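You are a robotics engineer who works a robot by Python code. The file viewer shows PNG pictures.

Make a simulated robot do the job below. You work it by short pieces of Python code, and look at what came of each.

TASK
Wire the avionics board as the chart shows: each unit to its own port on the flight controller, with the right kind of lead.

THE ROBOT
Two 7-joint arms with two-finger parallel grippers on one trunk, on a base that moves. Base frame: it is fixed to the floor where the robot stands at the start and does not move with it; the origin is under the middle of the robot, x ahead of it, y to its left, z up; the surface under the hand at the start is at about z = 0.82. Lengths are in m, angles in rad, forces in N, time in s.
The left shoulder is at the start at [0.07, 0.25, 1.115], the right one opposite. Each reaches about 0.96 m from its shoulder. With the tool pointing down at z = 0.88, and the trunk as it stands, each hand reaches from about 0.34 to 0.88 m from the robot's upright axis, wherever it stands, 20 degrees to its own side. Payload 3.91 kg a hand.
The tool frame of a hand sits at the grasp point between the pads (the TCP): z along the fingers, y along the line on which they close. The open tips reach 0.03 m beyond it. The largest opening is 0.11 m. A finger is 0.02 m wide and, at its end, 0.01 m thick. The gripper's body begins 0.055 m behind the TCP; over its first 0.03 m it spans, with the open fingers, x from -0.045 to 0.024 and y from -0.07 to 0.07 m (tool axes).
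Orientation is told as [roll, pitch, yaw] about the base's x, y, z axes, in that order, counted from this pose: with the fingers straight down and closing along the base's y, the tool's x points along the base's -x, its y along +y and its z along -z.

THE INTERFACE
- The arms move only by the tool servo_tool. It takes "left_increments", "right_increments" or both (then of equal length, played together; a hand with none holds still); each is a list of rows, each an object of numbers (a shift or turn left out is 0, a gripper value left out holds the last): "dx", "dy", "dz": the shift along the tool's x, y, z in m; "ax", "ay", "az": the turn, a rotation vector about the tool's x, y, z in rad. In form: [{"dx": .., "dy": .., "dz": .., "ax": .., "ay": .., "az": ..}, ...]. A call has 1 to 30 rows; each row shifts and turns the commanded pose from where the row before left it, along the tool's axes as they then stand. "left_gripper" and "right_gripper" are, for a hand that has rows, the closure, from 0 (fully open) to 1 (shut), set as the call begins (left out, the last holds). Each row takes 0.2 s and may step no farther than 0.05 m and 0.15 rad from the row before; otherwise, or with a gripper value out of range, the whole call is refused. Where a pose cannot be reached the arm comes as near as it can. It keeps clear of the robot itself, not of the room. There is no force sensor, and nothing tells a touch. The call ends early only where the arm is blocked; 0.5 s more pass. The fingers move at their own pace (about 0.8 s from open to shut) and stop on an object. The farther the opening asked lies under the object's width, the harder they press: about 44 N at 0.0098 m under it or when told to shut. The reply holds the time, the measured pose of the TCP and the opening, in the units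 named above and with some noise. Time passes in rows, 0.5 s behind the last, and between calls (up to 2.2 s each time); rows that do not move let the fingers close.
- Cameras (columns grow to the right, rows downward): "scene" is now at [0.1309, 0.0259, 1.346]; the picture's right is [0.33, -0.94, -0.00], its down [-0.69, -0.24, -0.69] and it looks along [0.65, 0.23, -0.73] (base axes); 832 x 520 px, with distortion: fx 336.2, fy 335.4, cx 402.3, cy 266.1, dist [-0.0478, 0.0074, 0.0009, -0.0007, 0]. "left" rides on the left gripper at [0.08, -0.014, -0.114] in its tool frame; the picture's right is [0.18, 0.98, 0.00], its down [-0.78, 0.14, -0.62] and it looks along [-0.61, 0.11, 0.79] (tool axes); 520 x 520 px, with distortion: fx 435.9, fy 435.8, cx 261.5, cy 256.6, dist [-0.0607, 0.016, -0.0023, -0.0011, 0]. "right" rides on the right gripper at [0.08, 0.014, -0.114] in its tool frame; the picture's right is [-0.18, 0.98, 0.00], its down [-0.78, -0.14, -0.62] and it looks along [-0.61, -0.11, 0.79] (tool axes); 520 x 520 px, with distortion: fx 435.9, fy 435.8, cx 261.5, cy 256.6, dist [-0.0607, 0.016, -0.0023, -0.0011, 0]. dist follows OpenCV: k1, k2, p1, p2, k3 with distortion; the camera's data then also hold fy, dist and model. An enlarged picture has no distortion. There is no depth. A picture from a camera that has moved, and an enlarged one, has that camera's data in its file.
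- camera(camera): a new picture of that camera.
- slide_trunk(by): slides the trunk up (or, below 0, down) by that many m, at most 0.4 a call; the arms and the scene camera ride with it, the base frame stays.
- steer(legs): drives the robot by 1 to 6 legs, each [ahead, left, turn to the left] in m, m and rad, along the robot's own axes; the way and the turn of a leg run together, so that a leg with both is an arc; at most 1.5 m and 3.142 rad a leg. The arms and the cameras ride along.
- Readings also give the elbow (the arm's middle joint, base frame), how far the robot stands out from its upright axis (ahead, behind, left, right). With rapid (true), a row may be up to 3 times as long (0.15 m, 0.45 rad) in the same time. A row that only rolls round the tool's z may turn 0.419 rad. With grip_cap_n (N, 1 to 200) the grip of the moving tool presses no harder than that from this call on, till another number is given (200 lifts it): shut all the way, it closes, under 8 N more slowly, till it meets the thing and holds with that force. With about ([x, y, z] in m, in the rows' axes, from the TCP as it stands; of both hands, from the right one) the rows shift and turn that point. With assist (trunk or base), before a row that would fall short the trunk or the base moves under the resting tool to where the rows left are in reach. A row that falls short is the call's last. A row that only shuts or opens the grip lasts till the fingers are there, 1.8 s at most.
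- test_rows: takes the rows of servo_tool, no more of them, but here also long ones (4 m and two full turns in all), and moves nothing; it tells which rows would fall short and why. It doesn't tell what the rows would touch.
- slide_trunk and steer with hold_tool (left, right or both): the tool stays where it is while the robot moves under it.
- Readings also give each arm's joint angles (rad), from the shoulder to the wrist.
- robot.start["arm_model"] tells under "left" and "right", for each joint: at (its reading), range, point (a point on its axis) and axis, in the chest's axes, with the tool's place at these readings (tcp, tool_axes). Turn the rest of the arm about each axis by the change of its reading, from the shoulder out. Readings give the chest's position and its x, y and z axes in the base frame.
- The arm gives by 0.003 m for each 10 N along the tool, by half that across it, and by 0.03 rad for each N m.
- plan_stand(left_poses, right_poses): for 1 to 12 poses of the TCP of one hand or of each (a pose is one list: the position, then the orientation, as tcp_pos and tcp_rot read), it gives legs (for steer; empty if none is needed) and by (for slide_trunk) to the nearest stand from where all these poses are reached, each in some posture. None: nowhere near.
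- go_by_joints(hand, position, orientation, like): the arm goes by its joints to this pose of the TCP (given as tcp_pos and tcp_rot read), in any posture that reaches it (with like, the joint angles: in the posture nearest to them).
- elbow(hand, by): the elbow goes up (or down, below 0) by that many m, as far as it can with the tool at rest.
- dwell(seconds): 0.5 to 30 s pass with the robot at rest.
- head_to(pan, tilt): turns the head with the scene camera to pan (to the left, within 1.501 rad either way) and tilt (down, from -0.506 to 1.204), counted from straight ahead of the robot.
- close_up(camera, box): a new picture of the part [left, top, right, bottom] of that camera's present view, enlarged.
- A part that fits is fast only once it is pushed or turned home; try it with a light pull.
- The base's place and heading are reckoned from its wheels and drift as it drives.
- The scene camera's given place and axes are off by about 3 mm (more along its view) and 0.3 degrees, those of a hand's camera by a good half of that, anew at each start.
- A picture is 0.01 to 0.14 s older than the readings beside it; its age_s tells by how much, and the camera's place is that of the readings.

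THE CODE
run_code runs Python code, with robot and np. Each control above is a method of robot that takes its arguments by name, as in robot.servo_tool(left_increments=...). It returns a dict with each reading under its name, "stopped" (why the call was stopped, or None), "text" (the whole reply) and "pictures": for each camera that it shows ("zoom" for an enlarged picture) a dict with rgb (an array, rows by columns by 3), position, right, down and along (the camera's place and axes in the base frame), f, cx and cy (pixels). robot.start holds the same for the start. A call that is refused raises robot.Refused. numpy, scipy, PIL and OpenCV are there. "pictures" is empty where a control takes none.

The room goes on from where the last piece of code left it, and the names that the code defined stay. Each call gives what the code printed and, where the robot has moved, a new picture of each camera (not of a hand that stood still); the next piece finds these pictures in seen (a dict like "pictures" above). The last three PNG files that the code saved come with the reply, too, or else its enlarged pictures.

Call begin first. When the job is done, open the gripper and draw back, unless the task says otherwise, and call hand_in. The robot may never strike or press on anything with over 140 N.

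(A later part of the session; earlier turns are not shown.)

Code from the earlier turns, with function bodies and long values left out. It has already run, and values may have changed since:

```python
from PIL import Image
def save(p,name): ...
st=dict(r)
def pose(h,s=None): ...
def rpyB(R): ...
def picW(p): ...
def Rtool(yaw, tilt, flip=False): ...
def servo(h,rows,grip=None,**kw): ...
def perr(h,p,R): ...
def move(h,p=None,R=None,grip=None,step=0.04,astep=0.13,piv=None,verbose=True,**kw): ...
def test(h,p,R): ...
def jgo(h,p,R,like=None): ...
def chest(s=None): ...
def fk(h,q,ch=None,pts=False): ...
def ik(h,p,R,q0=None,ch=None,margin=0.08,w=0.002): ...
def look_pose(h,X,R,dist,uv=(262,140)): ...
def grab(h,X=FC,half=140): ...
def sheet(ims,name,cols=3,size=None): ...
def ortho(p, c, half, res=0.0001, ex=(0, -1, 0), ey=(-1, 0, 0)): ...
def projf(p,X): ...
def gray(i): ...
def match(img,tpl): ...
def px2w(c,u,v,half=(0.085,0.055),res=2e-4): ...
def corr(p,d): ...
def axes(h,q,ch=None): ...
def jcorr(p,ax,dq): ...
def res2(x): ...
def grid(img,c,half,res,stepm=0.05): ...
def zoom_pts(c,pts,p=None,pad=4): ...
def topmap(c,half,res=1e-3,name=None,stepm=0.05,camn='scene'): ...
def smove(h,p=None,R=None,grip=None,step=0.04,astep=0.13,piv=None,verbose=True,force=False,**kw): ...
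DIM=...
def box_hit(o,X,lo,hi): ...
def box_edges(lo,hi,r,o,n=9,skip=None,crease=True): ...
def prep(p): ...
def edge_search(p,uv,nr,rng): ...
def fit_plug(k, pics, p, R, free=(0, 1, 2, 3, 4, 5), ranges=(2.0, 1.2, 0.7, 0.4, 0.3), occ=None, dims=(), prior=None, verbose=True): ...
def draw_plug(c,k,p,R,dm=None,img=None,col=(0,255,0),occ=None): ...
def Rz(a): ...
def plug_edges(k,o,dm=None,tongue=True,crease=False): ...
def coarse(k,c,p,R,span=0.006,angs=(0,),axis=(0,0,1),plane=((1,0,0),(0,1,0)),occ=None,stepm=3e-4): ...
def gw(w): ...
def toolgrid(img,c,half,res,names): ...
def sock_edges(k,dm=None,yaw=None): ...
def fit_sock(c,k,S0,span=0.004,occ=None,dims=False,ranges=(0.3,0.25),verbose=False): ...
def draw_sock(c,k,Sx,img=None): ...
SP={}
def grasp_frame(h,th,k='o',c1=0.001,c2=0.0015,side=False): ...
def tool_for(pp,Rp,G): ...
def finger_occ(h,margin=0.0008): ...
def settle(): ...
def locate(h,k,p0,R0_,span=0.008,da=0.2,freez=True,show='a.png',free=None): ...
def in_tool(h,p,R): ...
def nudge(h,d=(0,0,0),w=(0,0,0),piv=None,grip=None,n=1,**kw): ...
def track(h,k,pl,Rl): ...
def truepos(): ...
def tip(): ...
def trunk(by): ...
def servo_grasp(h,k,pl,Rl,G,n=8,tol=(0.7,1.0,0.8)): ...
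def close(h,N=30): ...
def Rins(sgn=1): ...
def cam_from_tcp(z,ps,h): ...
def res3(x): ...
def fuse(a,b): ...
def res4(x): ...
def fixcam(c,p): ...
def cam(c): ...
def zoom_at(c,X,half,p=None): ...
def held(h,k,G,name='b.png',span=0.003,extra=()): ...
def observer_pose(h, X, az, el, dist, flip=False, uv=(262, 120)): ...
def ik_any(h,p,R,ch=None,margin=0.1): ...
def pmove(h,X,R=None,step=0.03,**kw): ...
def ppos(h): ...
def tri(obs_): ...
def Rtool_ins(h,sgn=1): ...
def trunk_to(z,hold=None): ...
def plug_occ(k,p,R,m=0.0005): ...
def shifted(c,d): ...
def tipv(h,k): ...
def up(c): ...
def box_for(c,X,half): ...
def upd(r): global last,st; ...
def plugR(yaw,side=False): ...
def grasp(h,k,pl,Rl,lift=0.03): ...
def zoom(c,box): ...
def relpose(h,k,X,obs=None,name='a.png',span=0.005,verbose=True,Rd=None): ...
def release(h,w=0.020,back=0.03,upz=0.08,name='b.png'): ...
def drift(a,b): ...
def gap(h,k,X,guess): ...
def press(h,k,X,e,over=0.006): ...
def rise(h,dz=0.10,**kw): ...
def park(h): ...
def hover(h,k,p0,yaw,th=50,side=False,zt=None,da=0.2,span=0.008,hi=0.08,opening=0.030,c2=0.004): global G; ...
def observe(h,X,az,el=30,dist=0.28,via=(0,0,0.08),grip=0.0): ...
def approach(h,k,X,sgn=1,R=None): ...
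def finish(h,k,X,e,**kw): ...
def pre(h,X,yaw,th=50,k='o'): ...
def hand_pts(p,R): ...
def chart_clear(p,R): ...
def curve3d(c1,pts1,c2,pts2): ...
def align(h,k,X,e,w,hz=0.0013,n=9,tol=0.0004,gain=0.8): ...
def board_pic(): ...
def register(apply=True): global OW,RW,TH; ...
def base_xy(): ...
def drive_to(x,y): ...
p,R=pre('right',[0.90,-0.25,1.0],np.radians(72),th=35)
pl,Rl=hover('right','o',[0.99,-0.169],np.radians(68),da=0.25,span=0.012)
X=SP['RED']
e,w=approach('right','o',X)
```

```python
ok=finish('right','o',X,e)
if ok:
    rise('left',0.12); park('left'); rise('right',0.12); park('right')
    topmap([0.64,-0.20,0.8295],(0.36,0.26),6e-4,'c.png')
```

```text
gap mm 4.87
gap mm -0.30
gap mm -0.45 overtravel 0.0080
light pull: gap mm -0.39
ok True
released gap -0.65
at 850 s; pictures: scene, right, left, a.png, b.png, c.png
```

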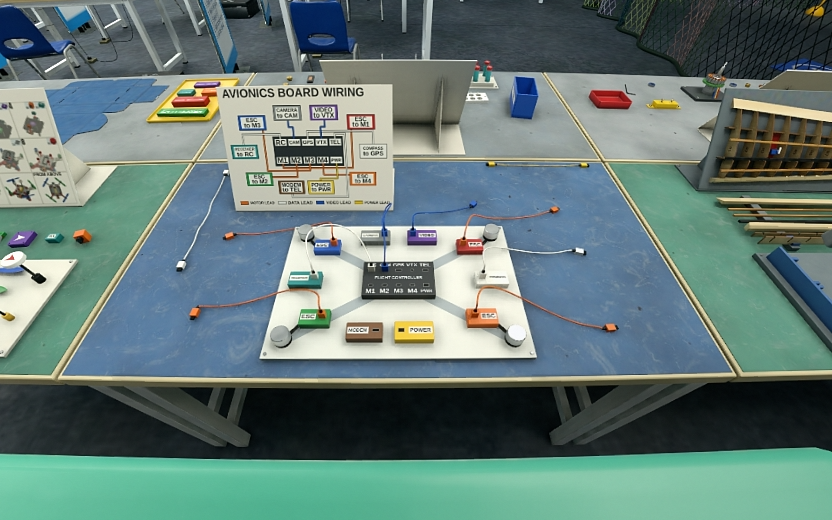

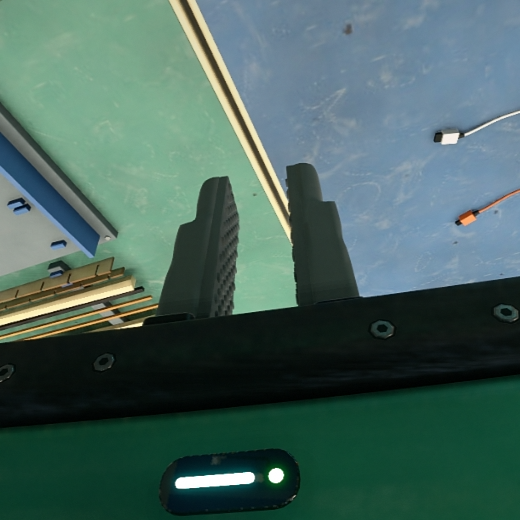

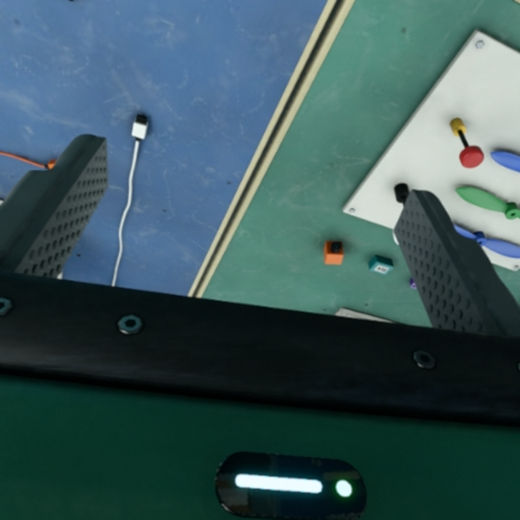

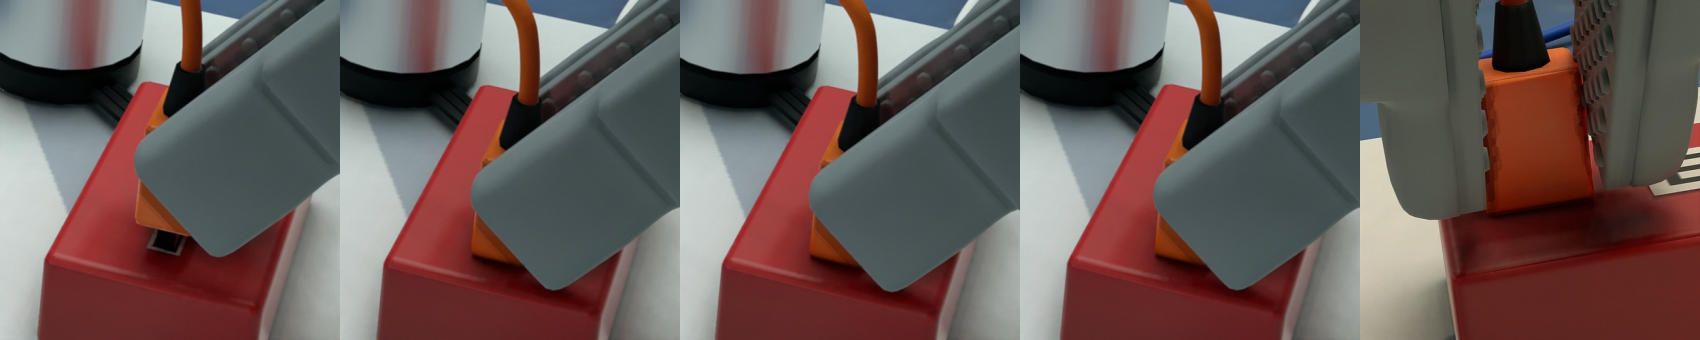

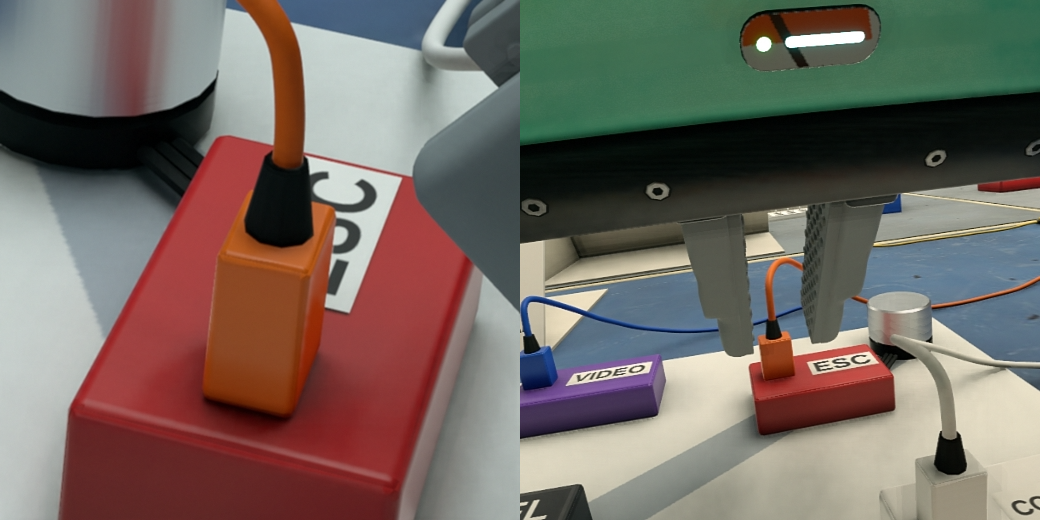

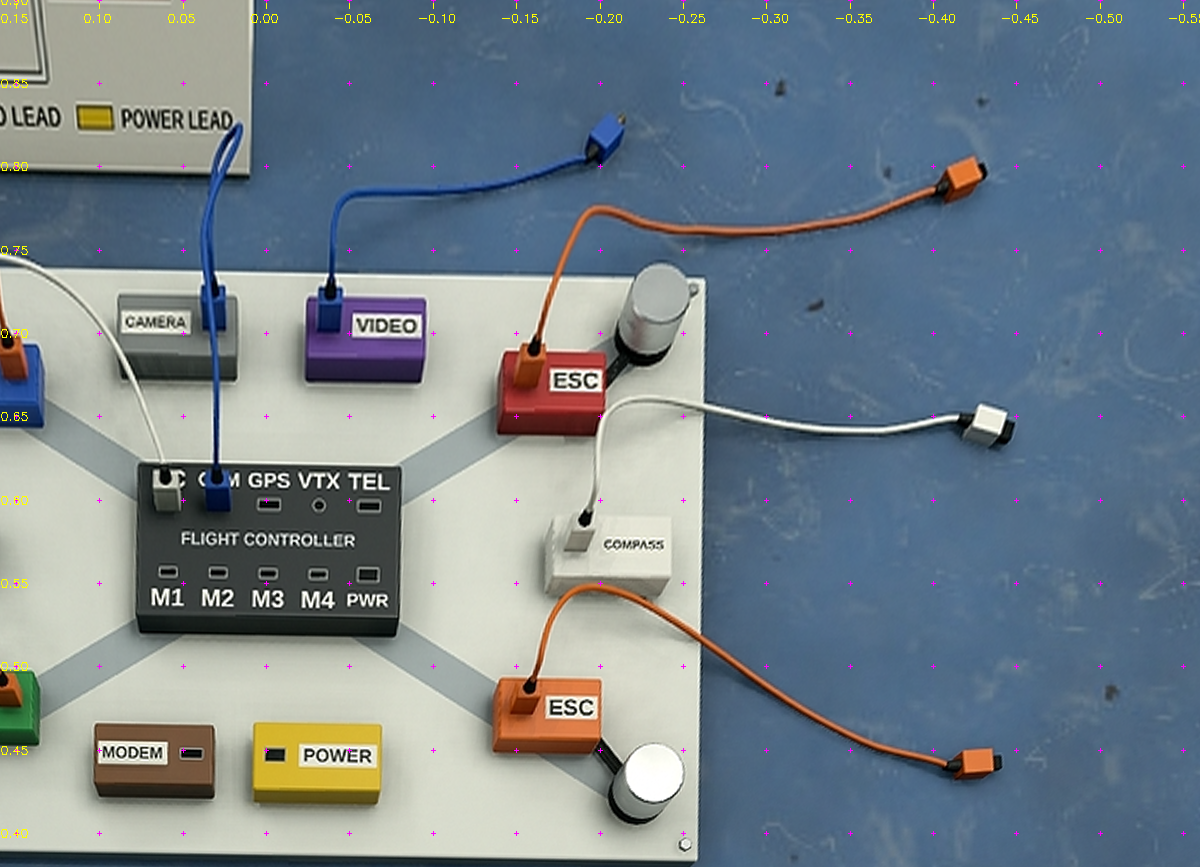

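```python
import inspect
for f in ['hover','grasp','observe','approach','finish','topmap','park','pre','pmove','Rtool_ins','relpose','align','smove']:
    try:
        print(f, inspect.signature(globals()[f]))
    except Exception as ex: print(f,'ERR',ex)
print(SP)
print(DIM)
for h in ['left','right']: print(h,pose(h))
s=cam('scene'); save(s,'s.png')
topmap([0.62,0.0],(0.62,0.36),0.001,'t.png')
```

```text
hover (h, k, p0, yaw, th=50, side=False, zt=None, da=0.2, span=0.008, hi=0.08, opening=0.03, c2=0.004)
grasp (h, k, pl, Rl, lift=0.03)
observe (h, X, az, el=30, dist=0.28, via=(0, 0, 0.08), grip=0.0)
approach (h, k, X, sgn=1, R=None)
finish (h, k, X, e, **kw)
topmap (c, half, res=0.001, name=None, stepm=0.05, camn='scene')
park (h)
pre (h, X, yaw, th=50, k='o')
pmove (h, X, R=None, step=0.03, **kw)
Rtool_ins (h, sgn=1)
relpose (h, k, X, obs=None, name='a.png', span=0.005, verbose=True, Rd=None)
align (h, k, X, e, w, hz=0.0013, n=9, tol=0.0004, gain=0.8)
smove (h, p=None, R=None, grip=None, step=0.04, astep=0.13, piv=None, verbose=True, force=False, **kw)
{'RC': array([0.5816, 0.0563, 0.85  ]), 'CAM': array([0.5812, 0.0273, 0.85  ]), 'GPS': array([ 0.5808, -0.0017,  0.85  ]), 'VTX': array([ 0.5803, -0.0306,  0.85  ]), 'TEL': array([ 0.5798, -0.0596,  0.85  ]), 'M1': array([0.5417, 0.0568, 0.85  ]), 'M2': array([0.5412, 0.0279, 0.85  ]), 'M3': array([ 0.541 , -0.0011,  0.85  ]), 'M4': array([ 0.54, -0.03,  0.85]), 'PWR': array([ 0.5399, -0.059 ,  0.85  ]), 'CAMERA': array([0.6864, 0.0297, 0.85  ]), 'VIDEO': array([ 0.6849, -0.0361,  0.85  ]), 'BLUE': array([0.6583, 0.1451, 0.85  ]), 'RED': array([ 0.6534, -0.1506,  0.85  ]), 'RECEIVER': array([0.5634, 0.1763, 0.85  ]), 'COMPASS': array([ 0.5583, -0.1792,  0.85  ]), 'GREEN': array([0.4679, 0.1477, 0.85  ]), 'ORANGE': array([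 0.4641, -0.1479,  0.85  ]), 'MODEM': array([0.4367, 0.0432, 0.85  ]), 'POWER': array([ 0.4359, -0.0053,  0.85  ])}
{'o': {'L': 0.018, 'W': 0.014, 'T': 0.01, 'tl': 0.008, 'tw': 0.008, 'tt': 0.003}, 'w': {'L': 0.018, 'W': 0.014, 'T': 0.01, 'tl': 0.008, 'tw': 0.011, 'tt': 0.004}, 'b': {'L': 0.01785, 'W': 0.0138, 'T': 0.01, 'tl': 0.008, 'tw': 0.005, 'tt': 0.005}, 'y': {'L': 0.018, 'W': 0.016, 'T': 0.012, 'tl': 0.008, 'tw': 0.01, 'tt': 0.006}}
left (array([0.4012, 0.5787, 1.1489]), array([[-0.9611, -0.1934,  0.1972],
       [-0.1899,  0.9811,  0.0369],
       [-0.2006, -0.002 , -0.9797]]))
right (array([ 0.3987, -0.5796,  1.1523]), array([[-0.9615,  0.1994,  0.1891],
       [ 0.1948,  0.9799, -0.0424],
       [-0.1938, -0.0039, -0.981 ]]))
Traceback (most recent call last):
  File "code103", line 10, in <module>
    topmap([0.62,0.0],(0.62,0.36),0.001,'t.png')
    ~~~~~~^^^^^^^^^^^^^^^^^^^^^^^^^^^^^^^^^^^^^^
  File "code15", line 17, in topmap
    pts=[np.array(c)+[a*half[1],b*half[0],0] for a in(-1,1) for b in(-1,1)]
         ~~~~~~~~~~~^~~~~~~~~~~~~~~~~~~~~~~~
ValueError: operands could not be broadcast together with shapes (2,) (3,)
at 850 s; pictures: s.png
```

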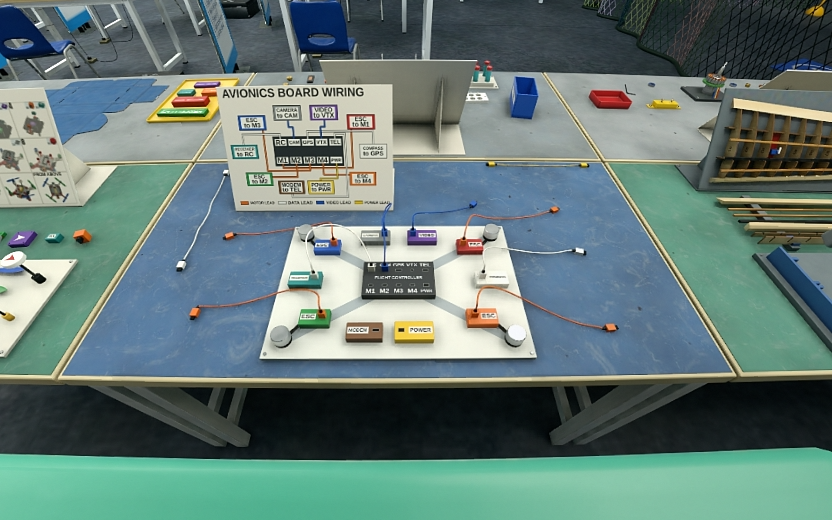

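```python
topmap([0.64,-0.33,0.8245],(0.22,0.25),0.0005,'t.png')
z=zoom('scene',[290,190,530,340]); save(z,'z.png')
print(robot.start.keys())
import types
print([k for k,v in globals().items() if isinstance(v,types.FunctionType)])
```

```text
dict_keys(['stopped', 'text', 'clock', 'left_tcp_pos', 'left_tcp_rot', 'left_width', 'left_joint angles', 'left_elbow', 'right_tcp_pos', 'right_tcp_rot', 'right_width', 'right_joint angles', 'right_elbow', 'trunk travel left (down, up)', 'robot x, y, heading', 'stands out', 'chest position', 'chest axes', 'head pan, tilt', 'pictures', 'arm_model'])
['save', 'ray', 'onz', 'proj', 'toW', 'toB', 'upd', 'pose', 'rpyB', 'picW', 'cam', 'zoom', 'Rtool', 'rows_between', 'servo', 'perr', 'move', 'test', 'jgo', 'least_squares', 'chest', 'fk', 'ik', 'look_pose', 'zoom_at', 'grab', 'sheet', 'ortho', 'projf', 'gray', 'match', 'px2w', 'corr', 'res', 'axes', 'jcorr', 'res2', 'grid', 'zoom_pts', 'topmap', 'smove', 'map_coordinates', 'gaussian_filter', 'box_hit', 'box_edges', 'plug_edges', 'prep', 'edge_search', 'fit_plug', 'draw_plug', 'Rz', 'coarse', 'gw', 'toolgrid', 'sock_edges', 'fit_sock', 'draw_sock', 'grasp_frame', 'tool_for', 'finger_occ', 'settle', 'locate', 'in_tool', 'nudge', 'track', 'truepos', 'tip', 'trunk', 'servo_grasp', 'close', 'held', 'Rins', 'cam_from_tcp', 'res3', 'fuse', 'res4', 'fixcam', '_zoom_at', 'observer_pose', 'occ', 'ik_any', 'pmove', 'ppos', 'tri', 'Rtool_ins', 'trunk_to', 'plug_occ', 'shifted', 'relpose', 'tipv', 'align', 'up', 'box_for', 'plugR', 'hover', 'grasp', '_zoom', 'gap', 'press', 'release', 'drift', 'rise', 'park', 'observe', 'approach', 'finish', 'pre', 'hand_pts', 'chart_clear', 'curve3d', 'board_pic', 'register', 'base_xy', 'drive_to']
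at 850 s; pictures: t.png, z.png
```

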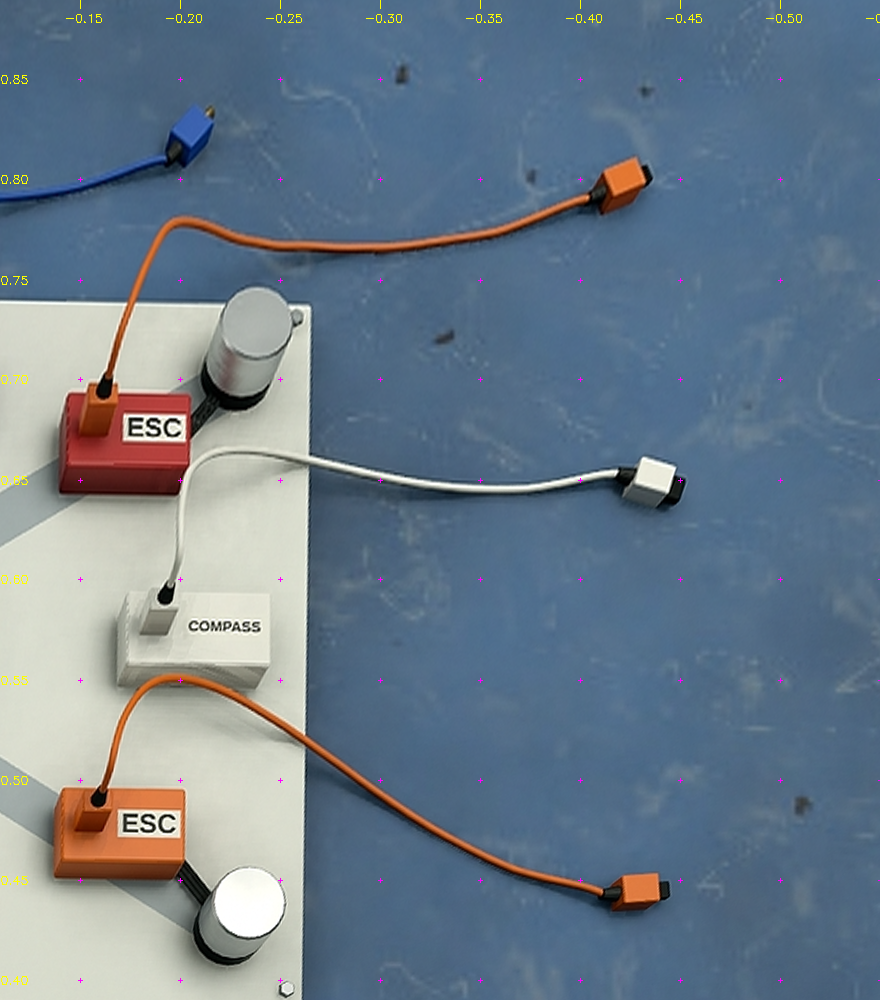

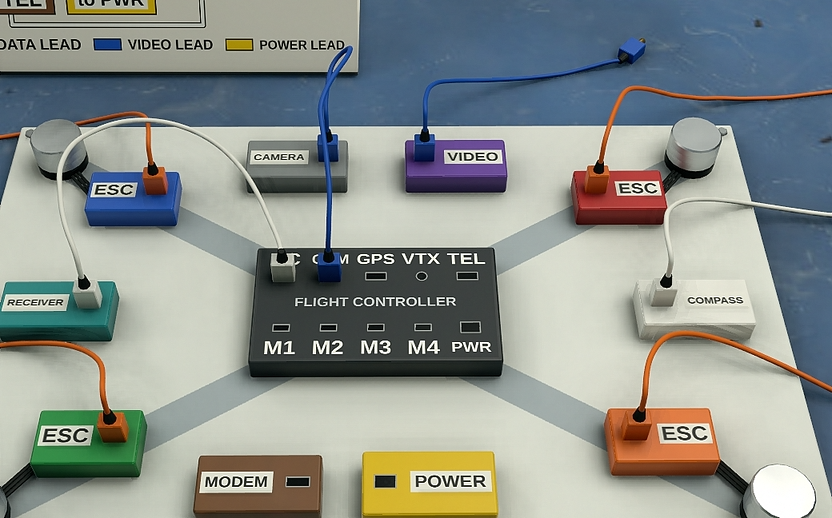

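```python
print(np.round(Rtool_ins('right'),2)); print(st['right_joint angles'],st['left_joint angles'],st['chest position'])
```

```text
[[-0.74  0.01  0.67]
 [ 0.    1.   -0.01]
 [-0.67 -0.01 -0.74]]
[2.449, 1.73, -1.95, 1.988, 1.559, -1.895, 0.461] [1.049, 1.831, -0.78, 1.99, 1.724, -1.587, 0.428] [0.0372, -0.0721, 1.199]
at 850 s; pictures: none, as the robot has not moved
```

```python
X=SP['GPS']
for az in (50,55,60,65,110,120,125):
    for el in (25,32):
        p,R=observer_pose('left',X,np.radians(az),np.radians(el),0.28)
        H_=hand_pts(p,R)
        print(az,el,np.round(p,3),'chart %.3f'%chart_clear(p,R),'minz %.3f'%H_[:,2].min(),test('left',p,R)[:90].replace('\n',' '))
h='right';k='w'
yaw=np.radians(-108)
smove(h,*pre(h,[0.645,-0.44,1.0],yaw,th=35))
pl,Rl=hover(h,k,[0.645,-0.440],yaw,th=50,da=0.25,span=.008,opening=.03)
```

```text
50 25 [0.653 0.089 0.943] chart 0.082 minz 0.945 every row is in reach
50 32 [0.645 0.08  0.956] chart 0.105 minz 0.976 every row is in reach
55 25 [0.645 0.095 0.943] chart 0.096 minz 0.945 every row is in reach
55 32 [0.638 0.085 0.956] chart 0.119 minz 0.976 every row is in reach
60 25 [0.636 0.1   0.943] chart 0.111 minz 0.945 every row is in reach
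60 32 [0.63  0.09  0.956] chart 0.133 minz 0.976 every row is in reach
65 25 [0.627 0.105 0.943] chart 0.127 minz 0.945 every row is in reach
65 32 [0.622 0.094 0.956] chart 0.148 minz 0.976 every row is in reach
110 25 [0.538 0.106 0.943] chart 0.263 minz 0.945 every row is in reach
110 32 [0.542 0.095 0.956] chart 0.269 minz 0.976 every row is in reach
120 25 [0.52  0.097 0.943] chart 0.289 minz 0.945 every row is in reach
120 32 [0.526 0.087 0.956] chart 0.293 minz 0.976 every row is in reach
125 25 [0.512 0.091 0.943] chart 0.302 minz 0.945 every row is in reach
125 32 [0.519 0.082 0.956] chart 0.302 minz 0.976 every row is in reach
right at [ 0.6548 -0.412   1.0252] err mm [-0.7  0.   2.5] mrad [-4.  5.  8.] w 0.0201 q [1.915, 0.663, -2.189, 1.388, 1.553, -1.724, -0.642]
right at [ 0.6549 -0.4097  0.9309] err mm [ 0.4  1.5 -2.1] mrad [ 6. -5. -5.] w 0.03 q [1.738, 0.51, -2.299, 1.281, 1.443, -1.747, -0.559]
fit w n 73 median mm 0.026 inl 1.00 {}
plug fixed-z [ 0.6481 -0.4429  0.8245] free [ 0.648  -0.4439  0.8221] yaw deg -106.6 a_z 0.000
at 856 s; pictures: scene, right, a.png
```

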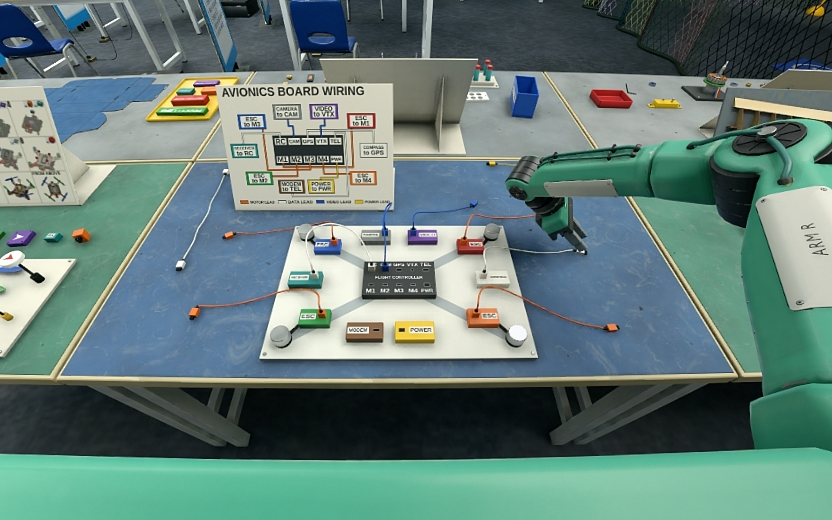

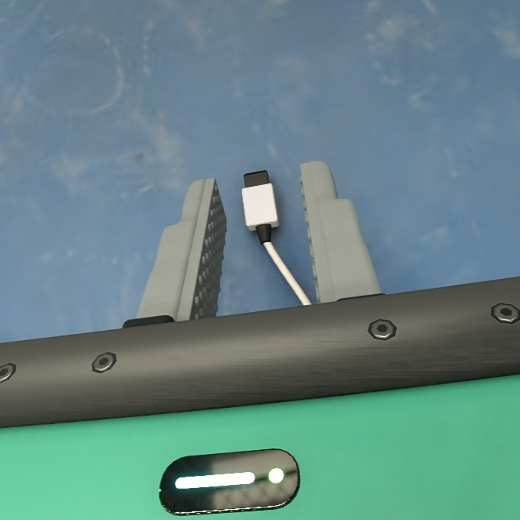

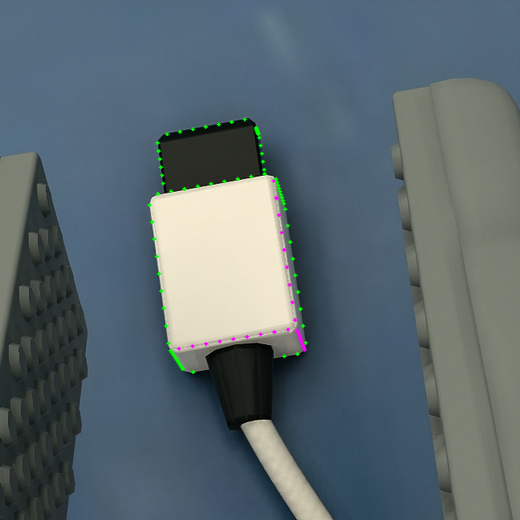

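```python
grasp(h,k,pl,Rl,lift=0.04)
print(ppos(h))
```

```text
grasp err a,side,z mm [-1.  -1.6 -6.6] mrad [5. 1. 4.]
 grasp err a,side,z mm [ 0.1  0.6 -0. ] mrad [3. 1. 3.]
fit w n 38 median mm 0.013 inl 1.00 {}
held: in tool [ 0.0033 -0.0002  0.0418] slip mm (a,w,t) [ 0.76  0.21 -0.04] turn deg [ 0.  -1.5  0.2] width 0.0131
[ 0.647  -0.445   0.8644]
at 861 s; pictures: scene, right, a.png, b.png
```

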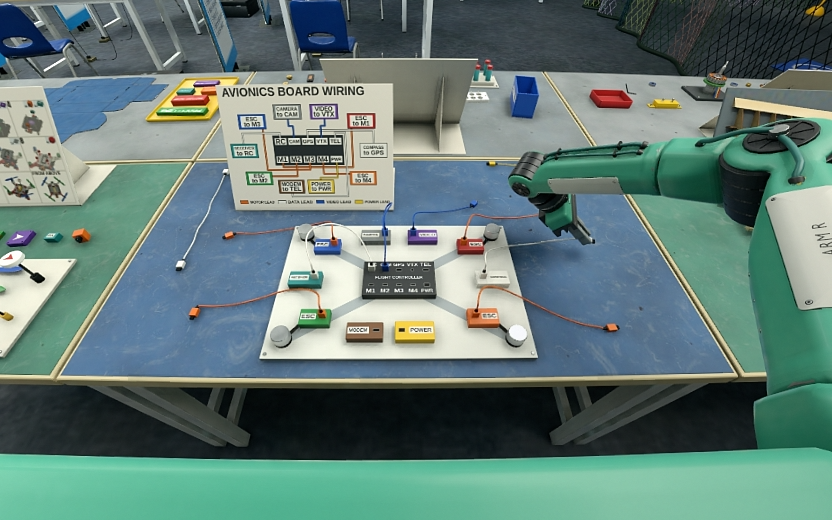

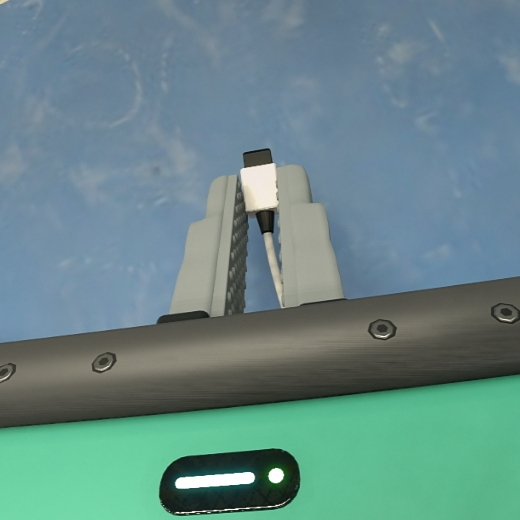

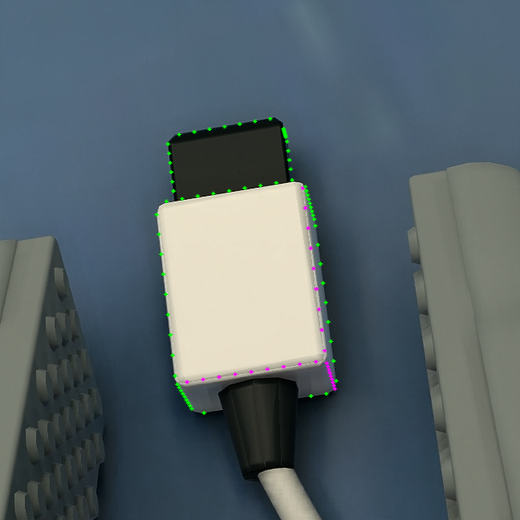

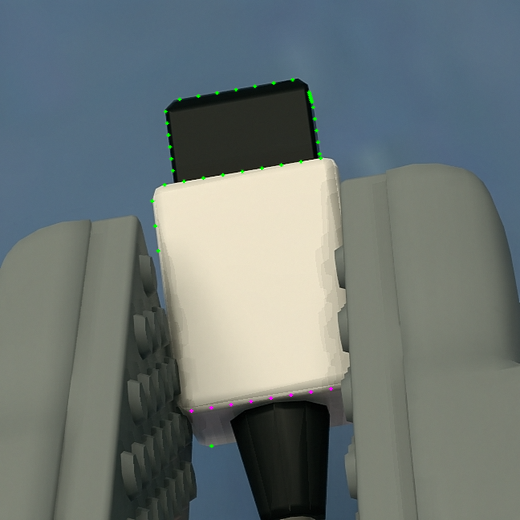

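```python
d=np.radians
pmove(h,[0.61,-0.41,0.96],Rtool(d(73),d(-5)))
pmove(h,[0.53,-0.33,1.02],Rtool(d(50),d(25)))
a=cam('scene'); 
pmove(h,[0.51,-0.18,1.05],Rtool(d(15),d(40)))
b=cam('scene')
pmove(h,[0.52,-0.06,1.0],Rtool_ins(h))
sheet([a['rgb'][100:400,250:700],b['rgb'][100:400,250:700]],'a.png')
```

```text
right at [ 0.6123 -0.4047  0.9975] err mm [-0.4  1.3  3.9] mrad [3. 6. 3.] w 0.0131 q [1.836, 0.983, -1.97, 1.625, 1.649, -1.45, -0.668]
right at [ 0.5202 -0.3387  1.0624] err mm [ 0.2 -2.4 -3.1] mrad [ -1. -10.  -3.] w 0.0131 q [1.873, 1.325, -1.81, 2.075, 1.733, -1.155, -0.155]
right at [ 0.4855 -0.1861  1.0819] err mm [ 0.8 -0.   2.3] mrad [-1.  3. -3.] w 0.0131 q [1.857, 1.011, -1.796, 2.459, 1.002, -1.222, 1.312]
right at [ 0.4941 -0.0604  1.0355] err mm [ 0.6  0.8 -2. ] mrad [ 1. -2.  5.] w 0.0131 q [1.71, 0.471, -1.787, 2.3, 0.862, -1.585, 1.894]
at 869 s; pictures: scene, right, a.png
```

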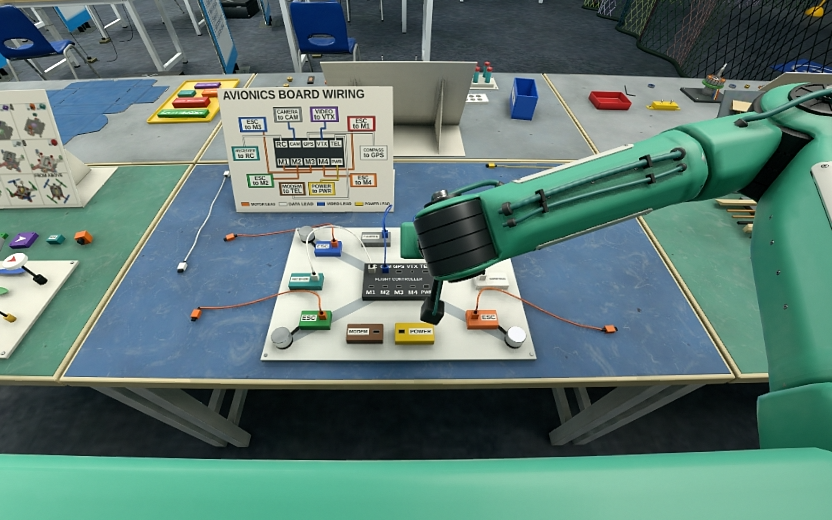

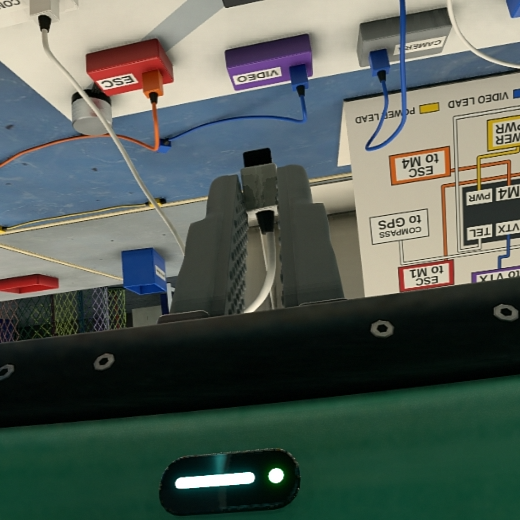

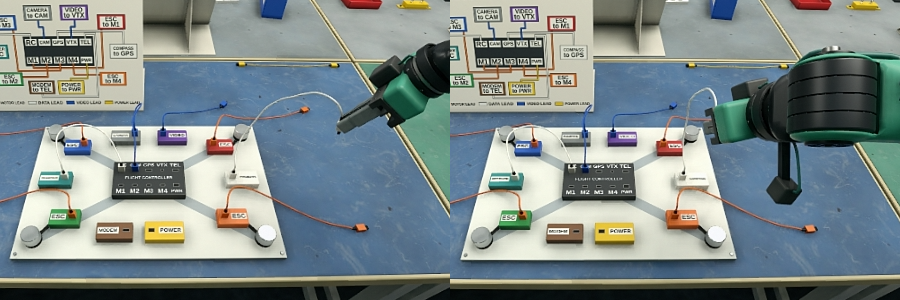

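```python
X=SP['GPS']
pmove(h,X+[0,0,0.07],Rtool_ins(h))
observe('left',X,57,el=33,dist=.28,via=(0,0.04,0.08))
save(up(cam('left')),'a.png') if False else Image.fromarray(up(zoom_at('left',X+[0,0,0.04],130))).save('a.png')
```

```text
right at [ 0.5564 -0.0006  0.9512] err mm [-0.9 -0.7  2.3] mrad [-1. -2.  3.] w 0.0131 q [1.588, 0.307, -1.878, 2.011, 0.731, -1.457, 1.873]
left at [0.6353 0.0853 0.9589] err mm [-1.8 -0.  -0.7] mrad [-3.  1.  3.] w 0.1093 q [1.103, 0.454, -0.998, 1.349, 1.703, -1.662, -1.323]
at 877 s; pictures: scene, right, left, a.png
```

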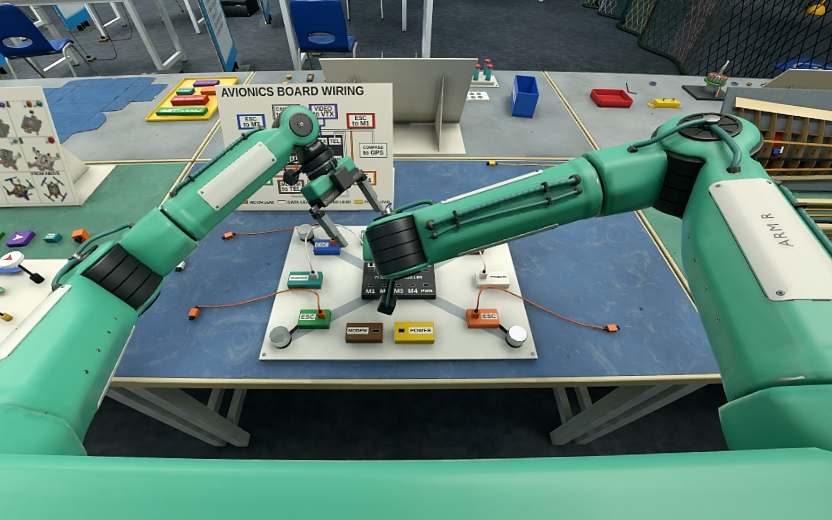

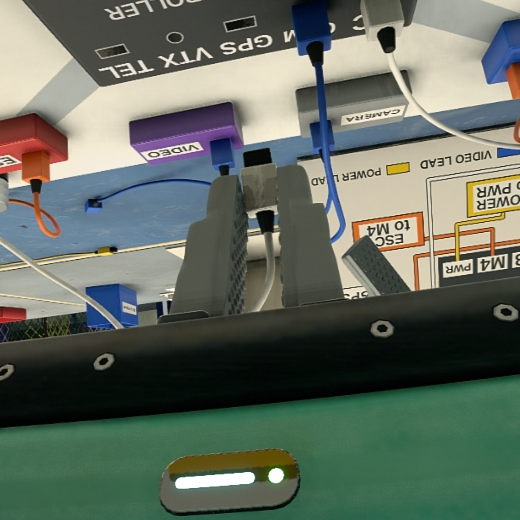

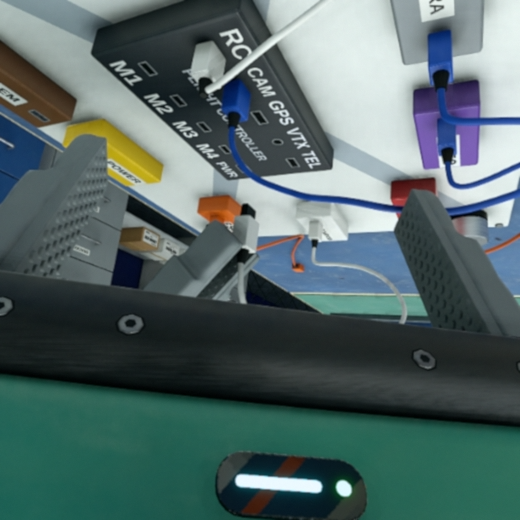

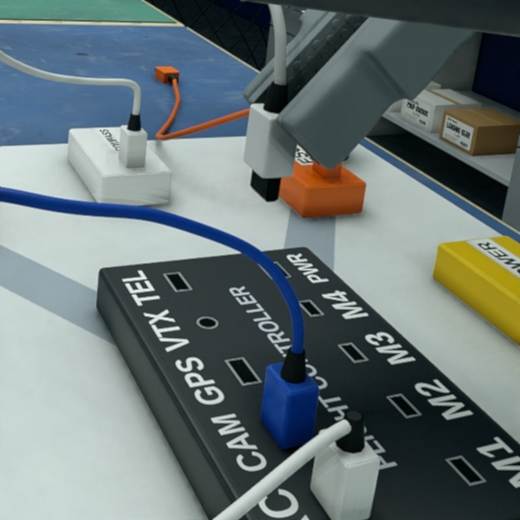

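```python
e,w=approach(h,k,X)
```

```text
right at [ 0.5551 -0.0023  0.901 ] err mm [ 0.4  1.  -1.5] mrad [-1. -1.  3.] w 0.0131 q [1.506, 0.29, -1.937, 1.969, 0.628, -1.428, 1.911]
fit w n 40 median mm 0.024 inl 1.00 {}
held: in tool [ 0.0034 -0.0003  0.042 ] slip mm (a,w,t) [ 0.2   0.06 -0.01] turn deg [ 0.  -0.7  0.1] width 0.0131
 tip-socket mm [-0.49 -0.65  8.31] own view only [-0.86 -0.62  8.47] tilt deg [-0.1 -1.1 -0.9]
cmd [ 0.22  0.29 -4.21] tip-socket mm [-0.22 -1.08  5.78] own view only [ 1.17 -1.27  5.  ] tilt deg [-0.4 -0.4 -0.5]
cmd [ 0.1   0.48 -2.69] tip-socket mm [ 0.3  -0.17  2.61] own view only [-0.07 -0.13  2.76] tilt deg [-1.3 -0.2 -0.2]
cmd [-0.13  0.08 -0.66] tip-socket mm [0.12 0.1  3.2 ] own view only [0.1  0.1  3.14] tilt deg [-0.7 -0.2 -0.7]
cmd [-0.05 -0.05 -0.95] tip-socket mm [ 0.19 -0.06  2.05] own view only [-0.14 -0.09  1.93] tilt deg [-0.3 -0.4 -0.1]
at 881 s; pictures: scene, right, b.png, a.png
```

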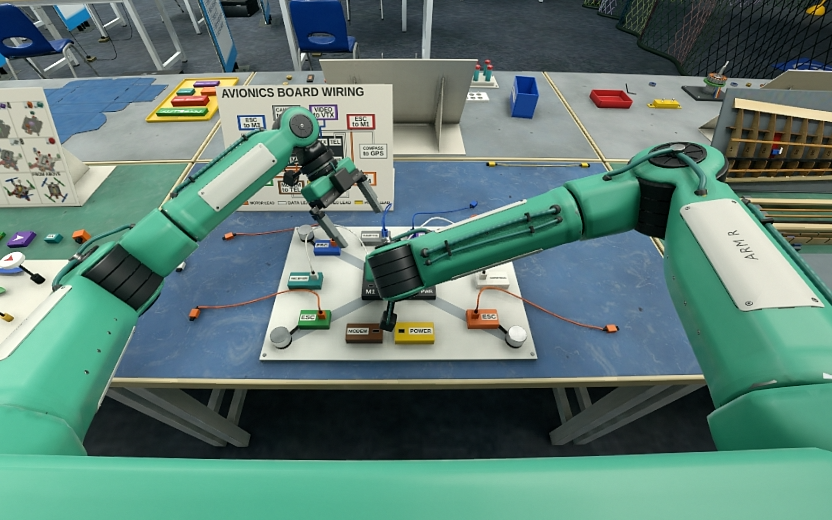

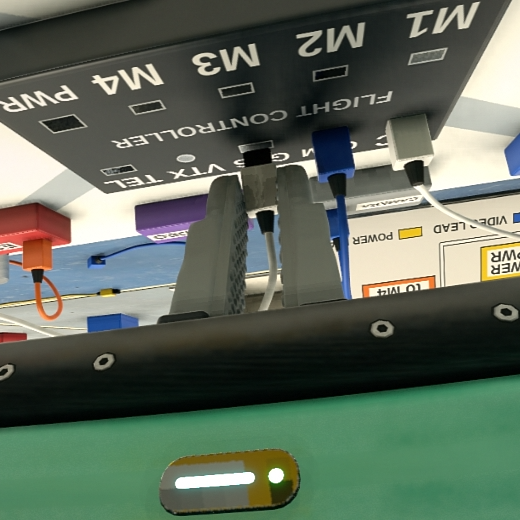

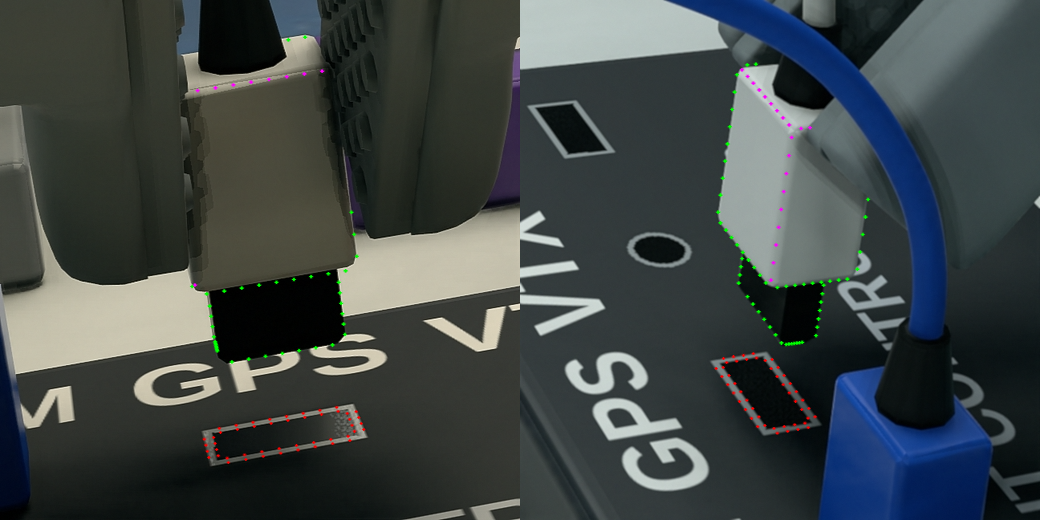

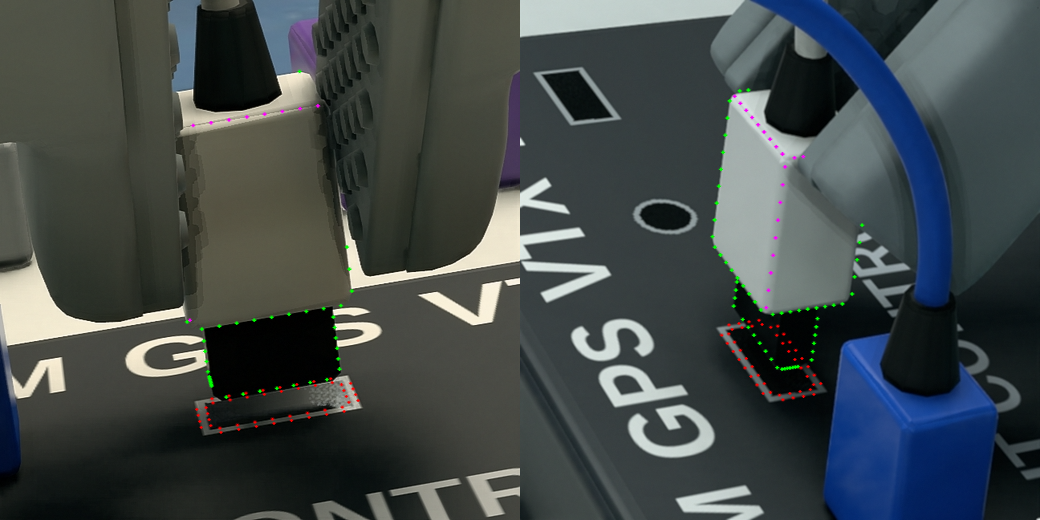

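```python
ok=finish(h,k,X,e,w=0.018)
```

```text
gap mm 5.72
gap mm -0.44
gap mm -0.54 overtravel 0.0080
light pull: gap mm -0.56
ok True
released gap -0.43
at 886 s; pictures: scene, right, a.png, b.png
```

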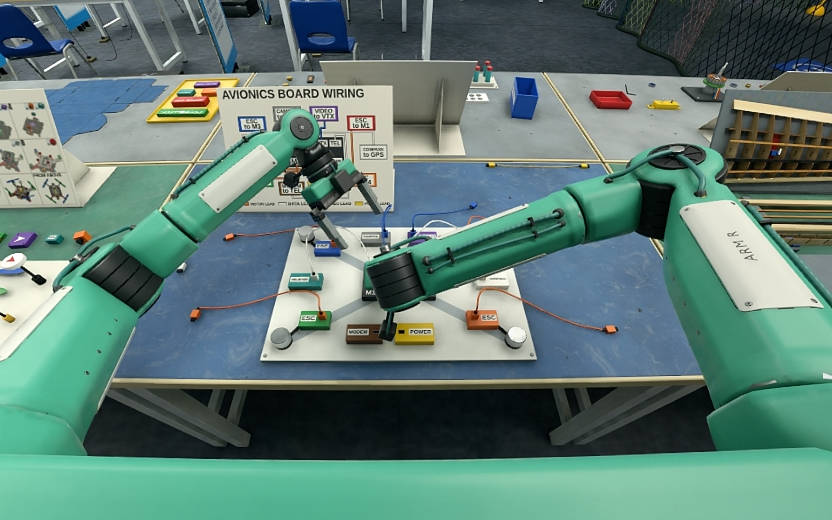

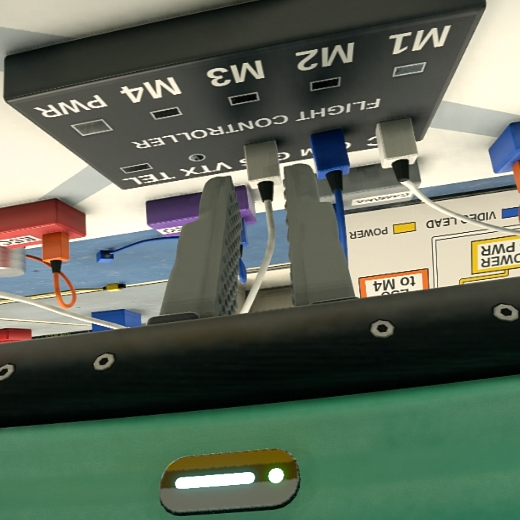

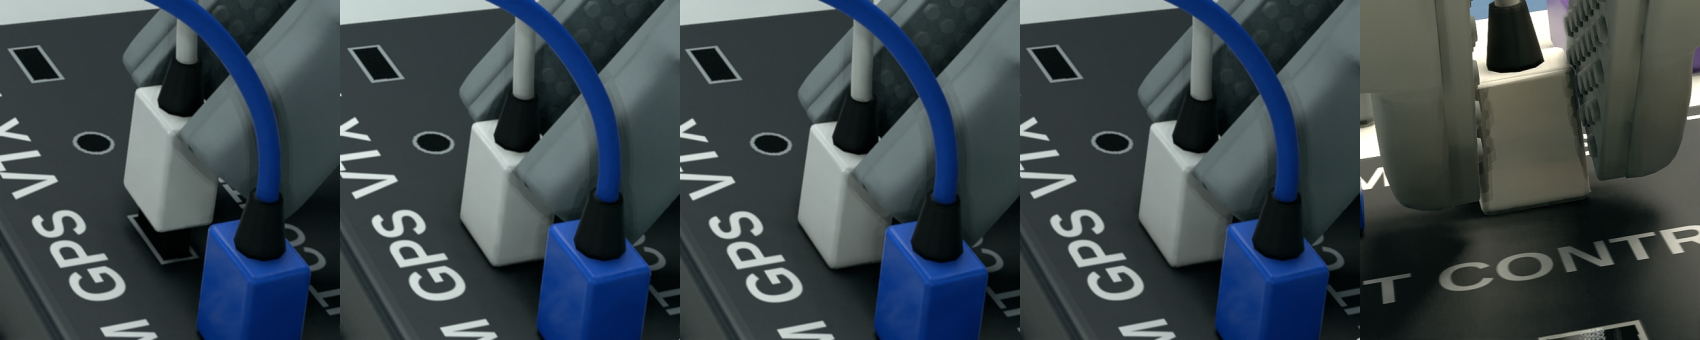

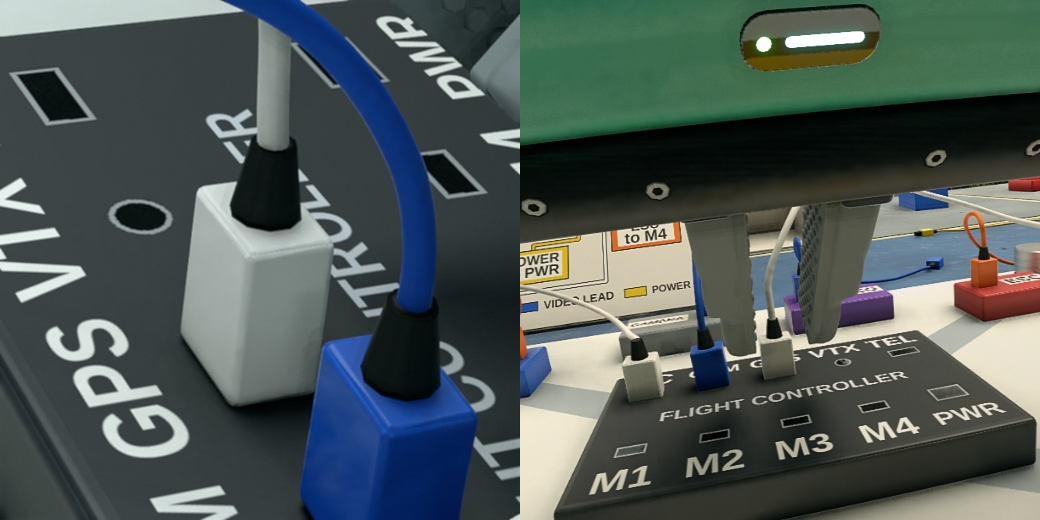

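```python
servo(h,[dict(dz=-0.015)]*2)
rise(h,0.12); 
c_l=cam('left')
rise('left',0.10); park('right'); 
c_l2=cam('left')
park('left')
z=zoom('scene',[290,170,560,340]); save(z,'z.png')
topmap([0.80,-0.15,0.8245],(0.15,0.12),0.0004,'t.png')
```

```text
at 898 s; pictures: scene, right, left, z.png, t.png
```

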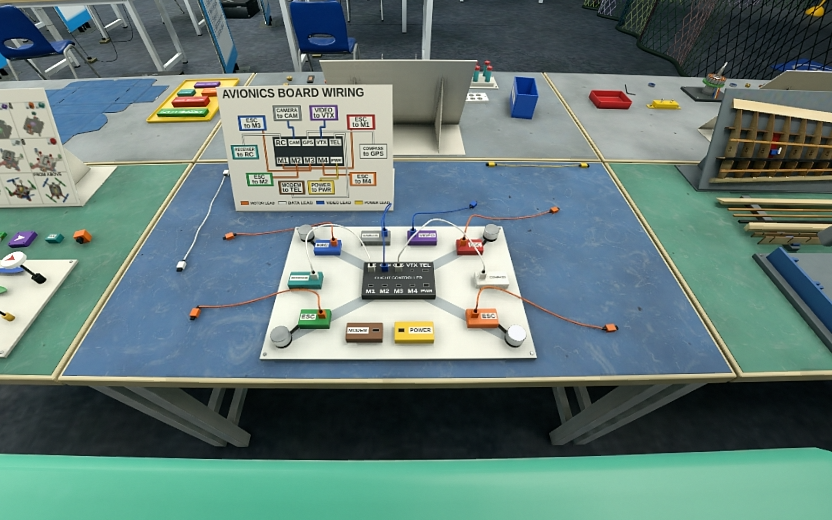

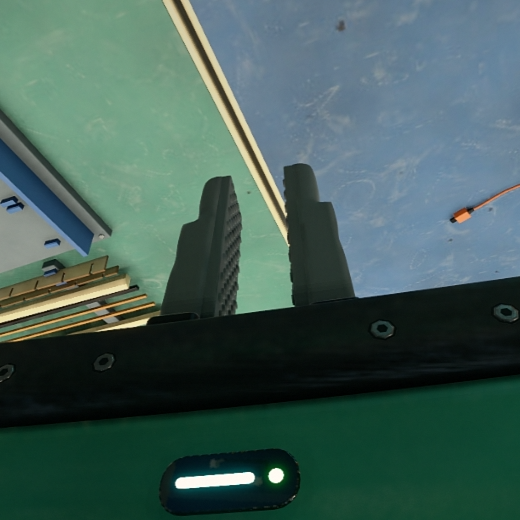

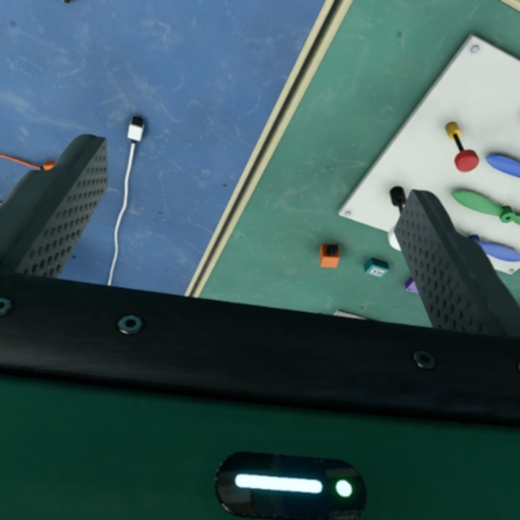

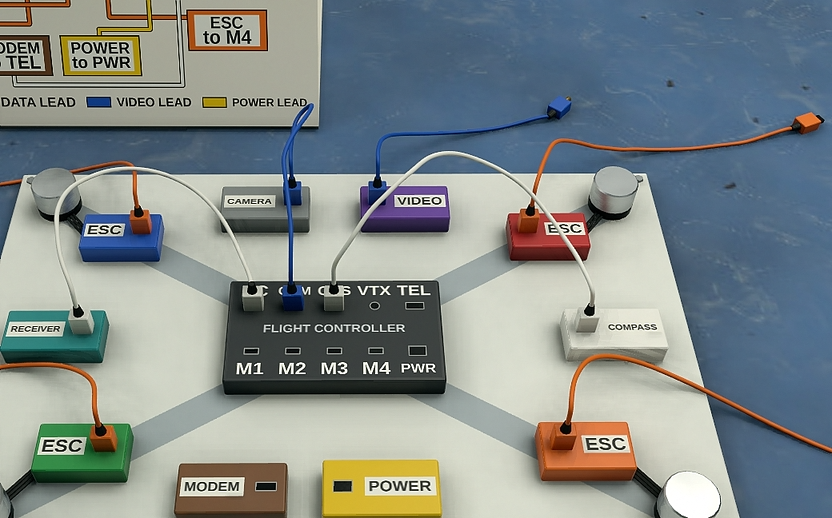

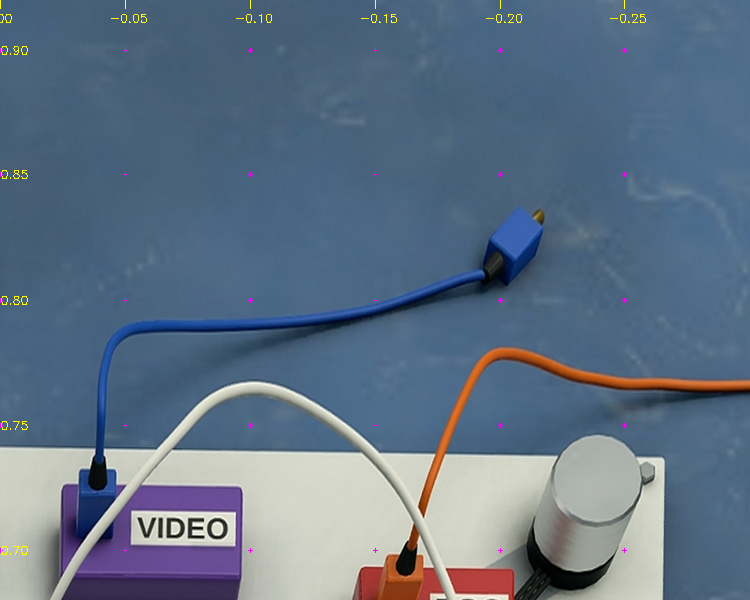

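```python
zs=z
observe('right',np.array([0.61,-0.06,0.91]),-85,el=25,dist=0.42,via=(0,-0.02,0.03))
c_r=zoom_at('right',[0.62,-0.07,0.91],220)
save(c_r,'a.png')
```

```text
right at [ 0.6202 -0.3045  1.063 ] err mm [-0.1  0.6 -0.1] mrad [ 9. -3. -1.] w 0.1101 q [1.529, 1.031, -1.513, 1.506, 2.281, -1.326, -1.278]
at 903 s; pictures: scene, right, a.png
```

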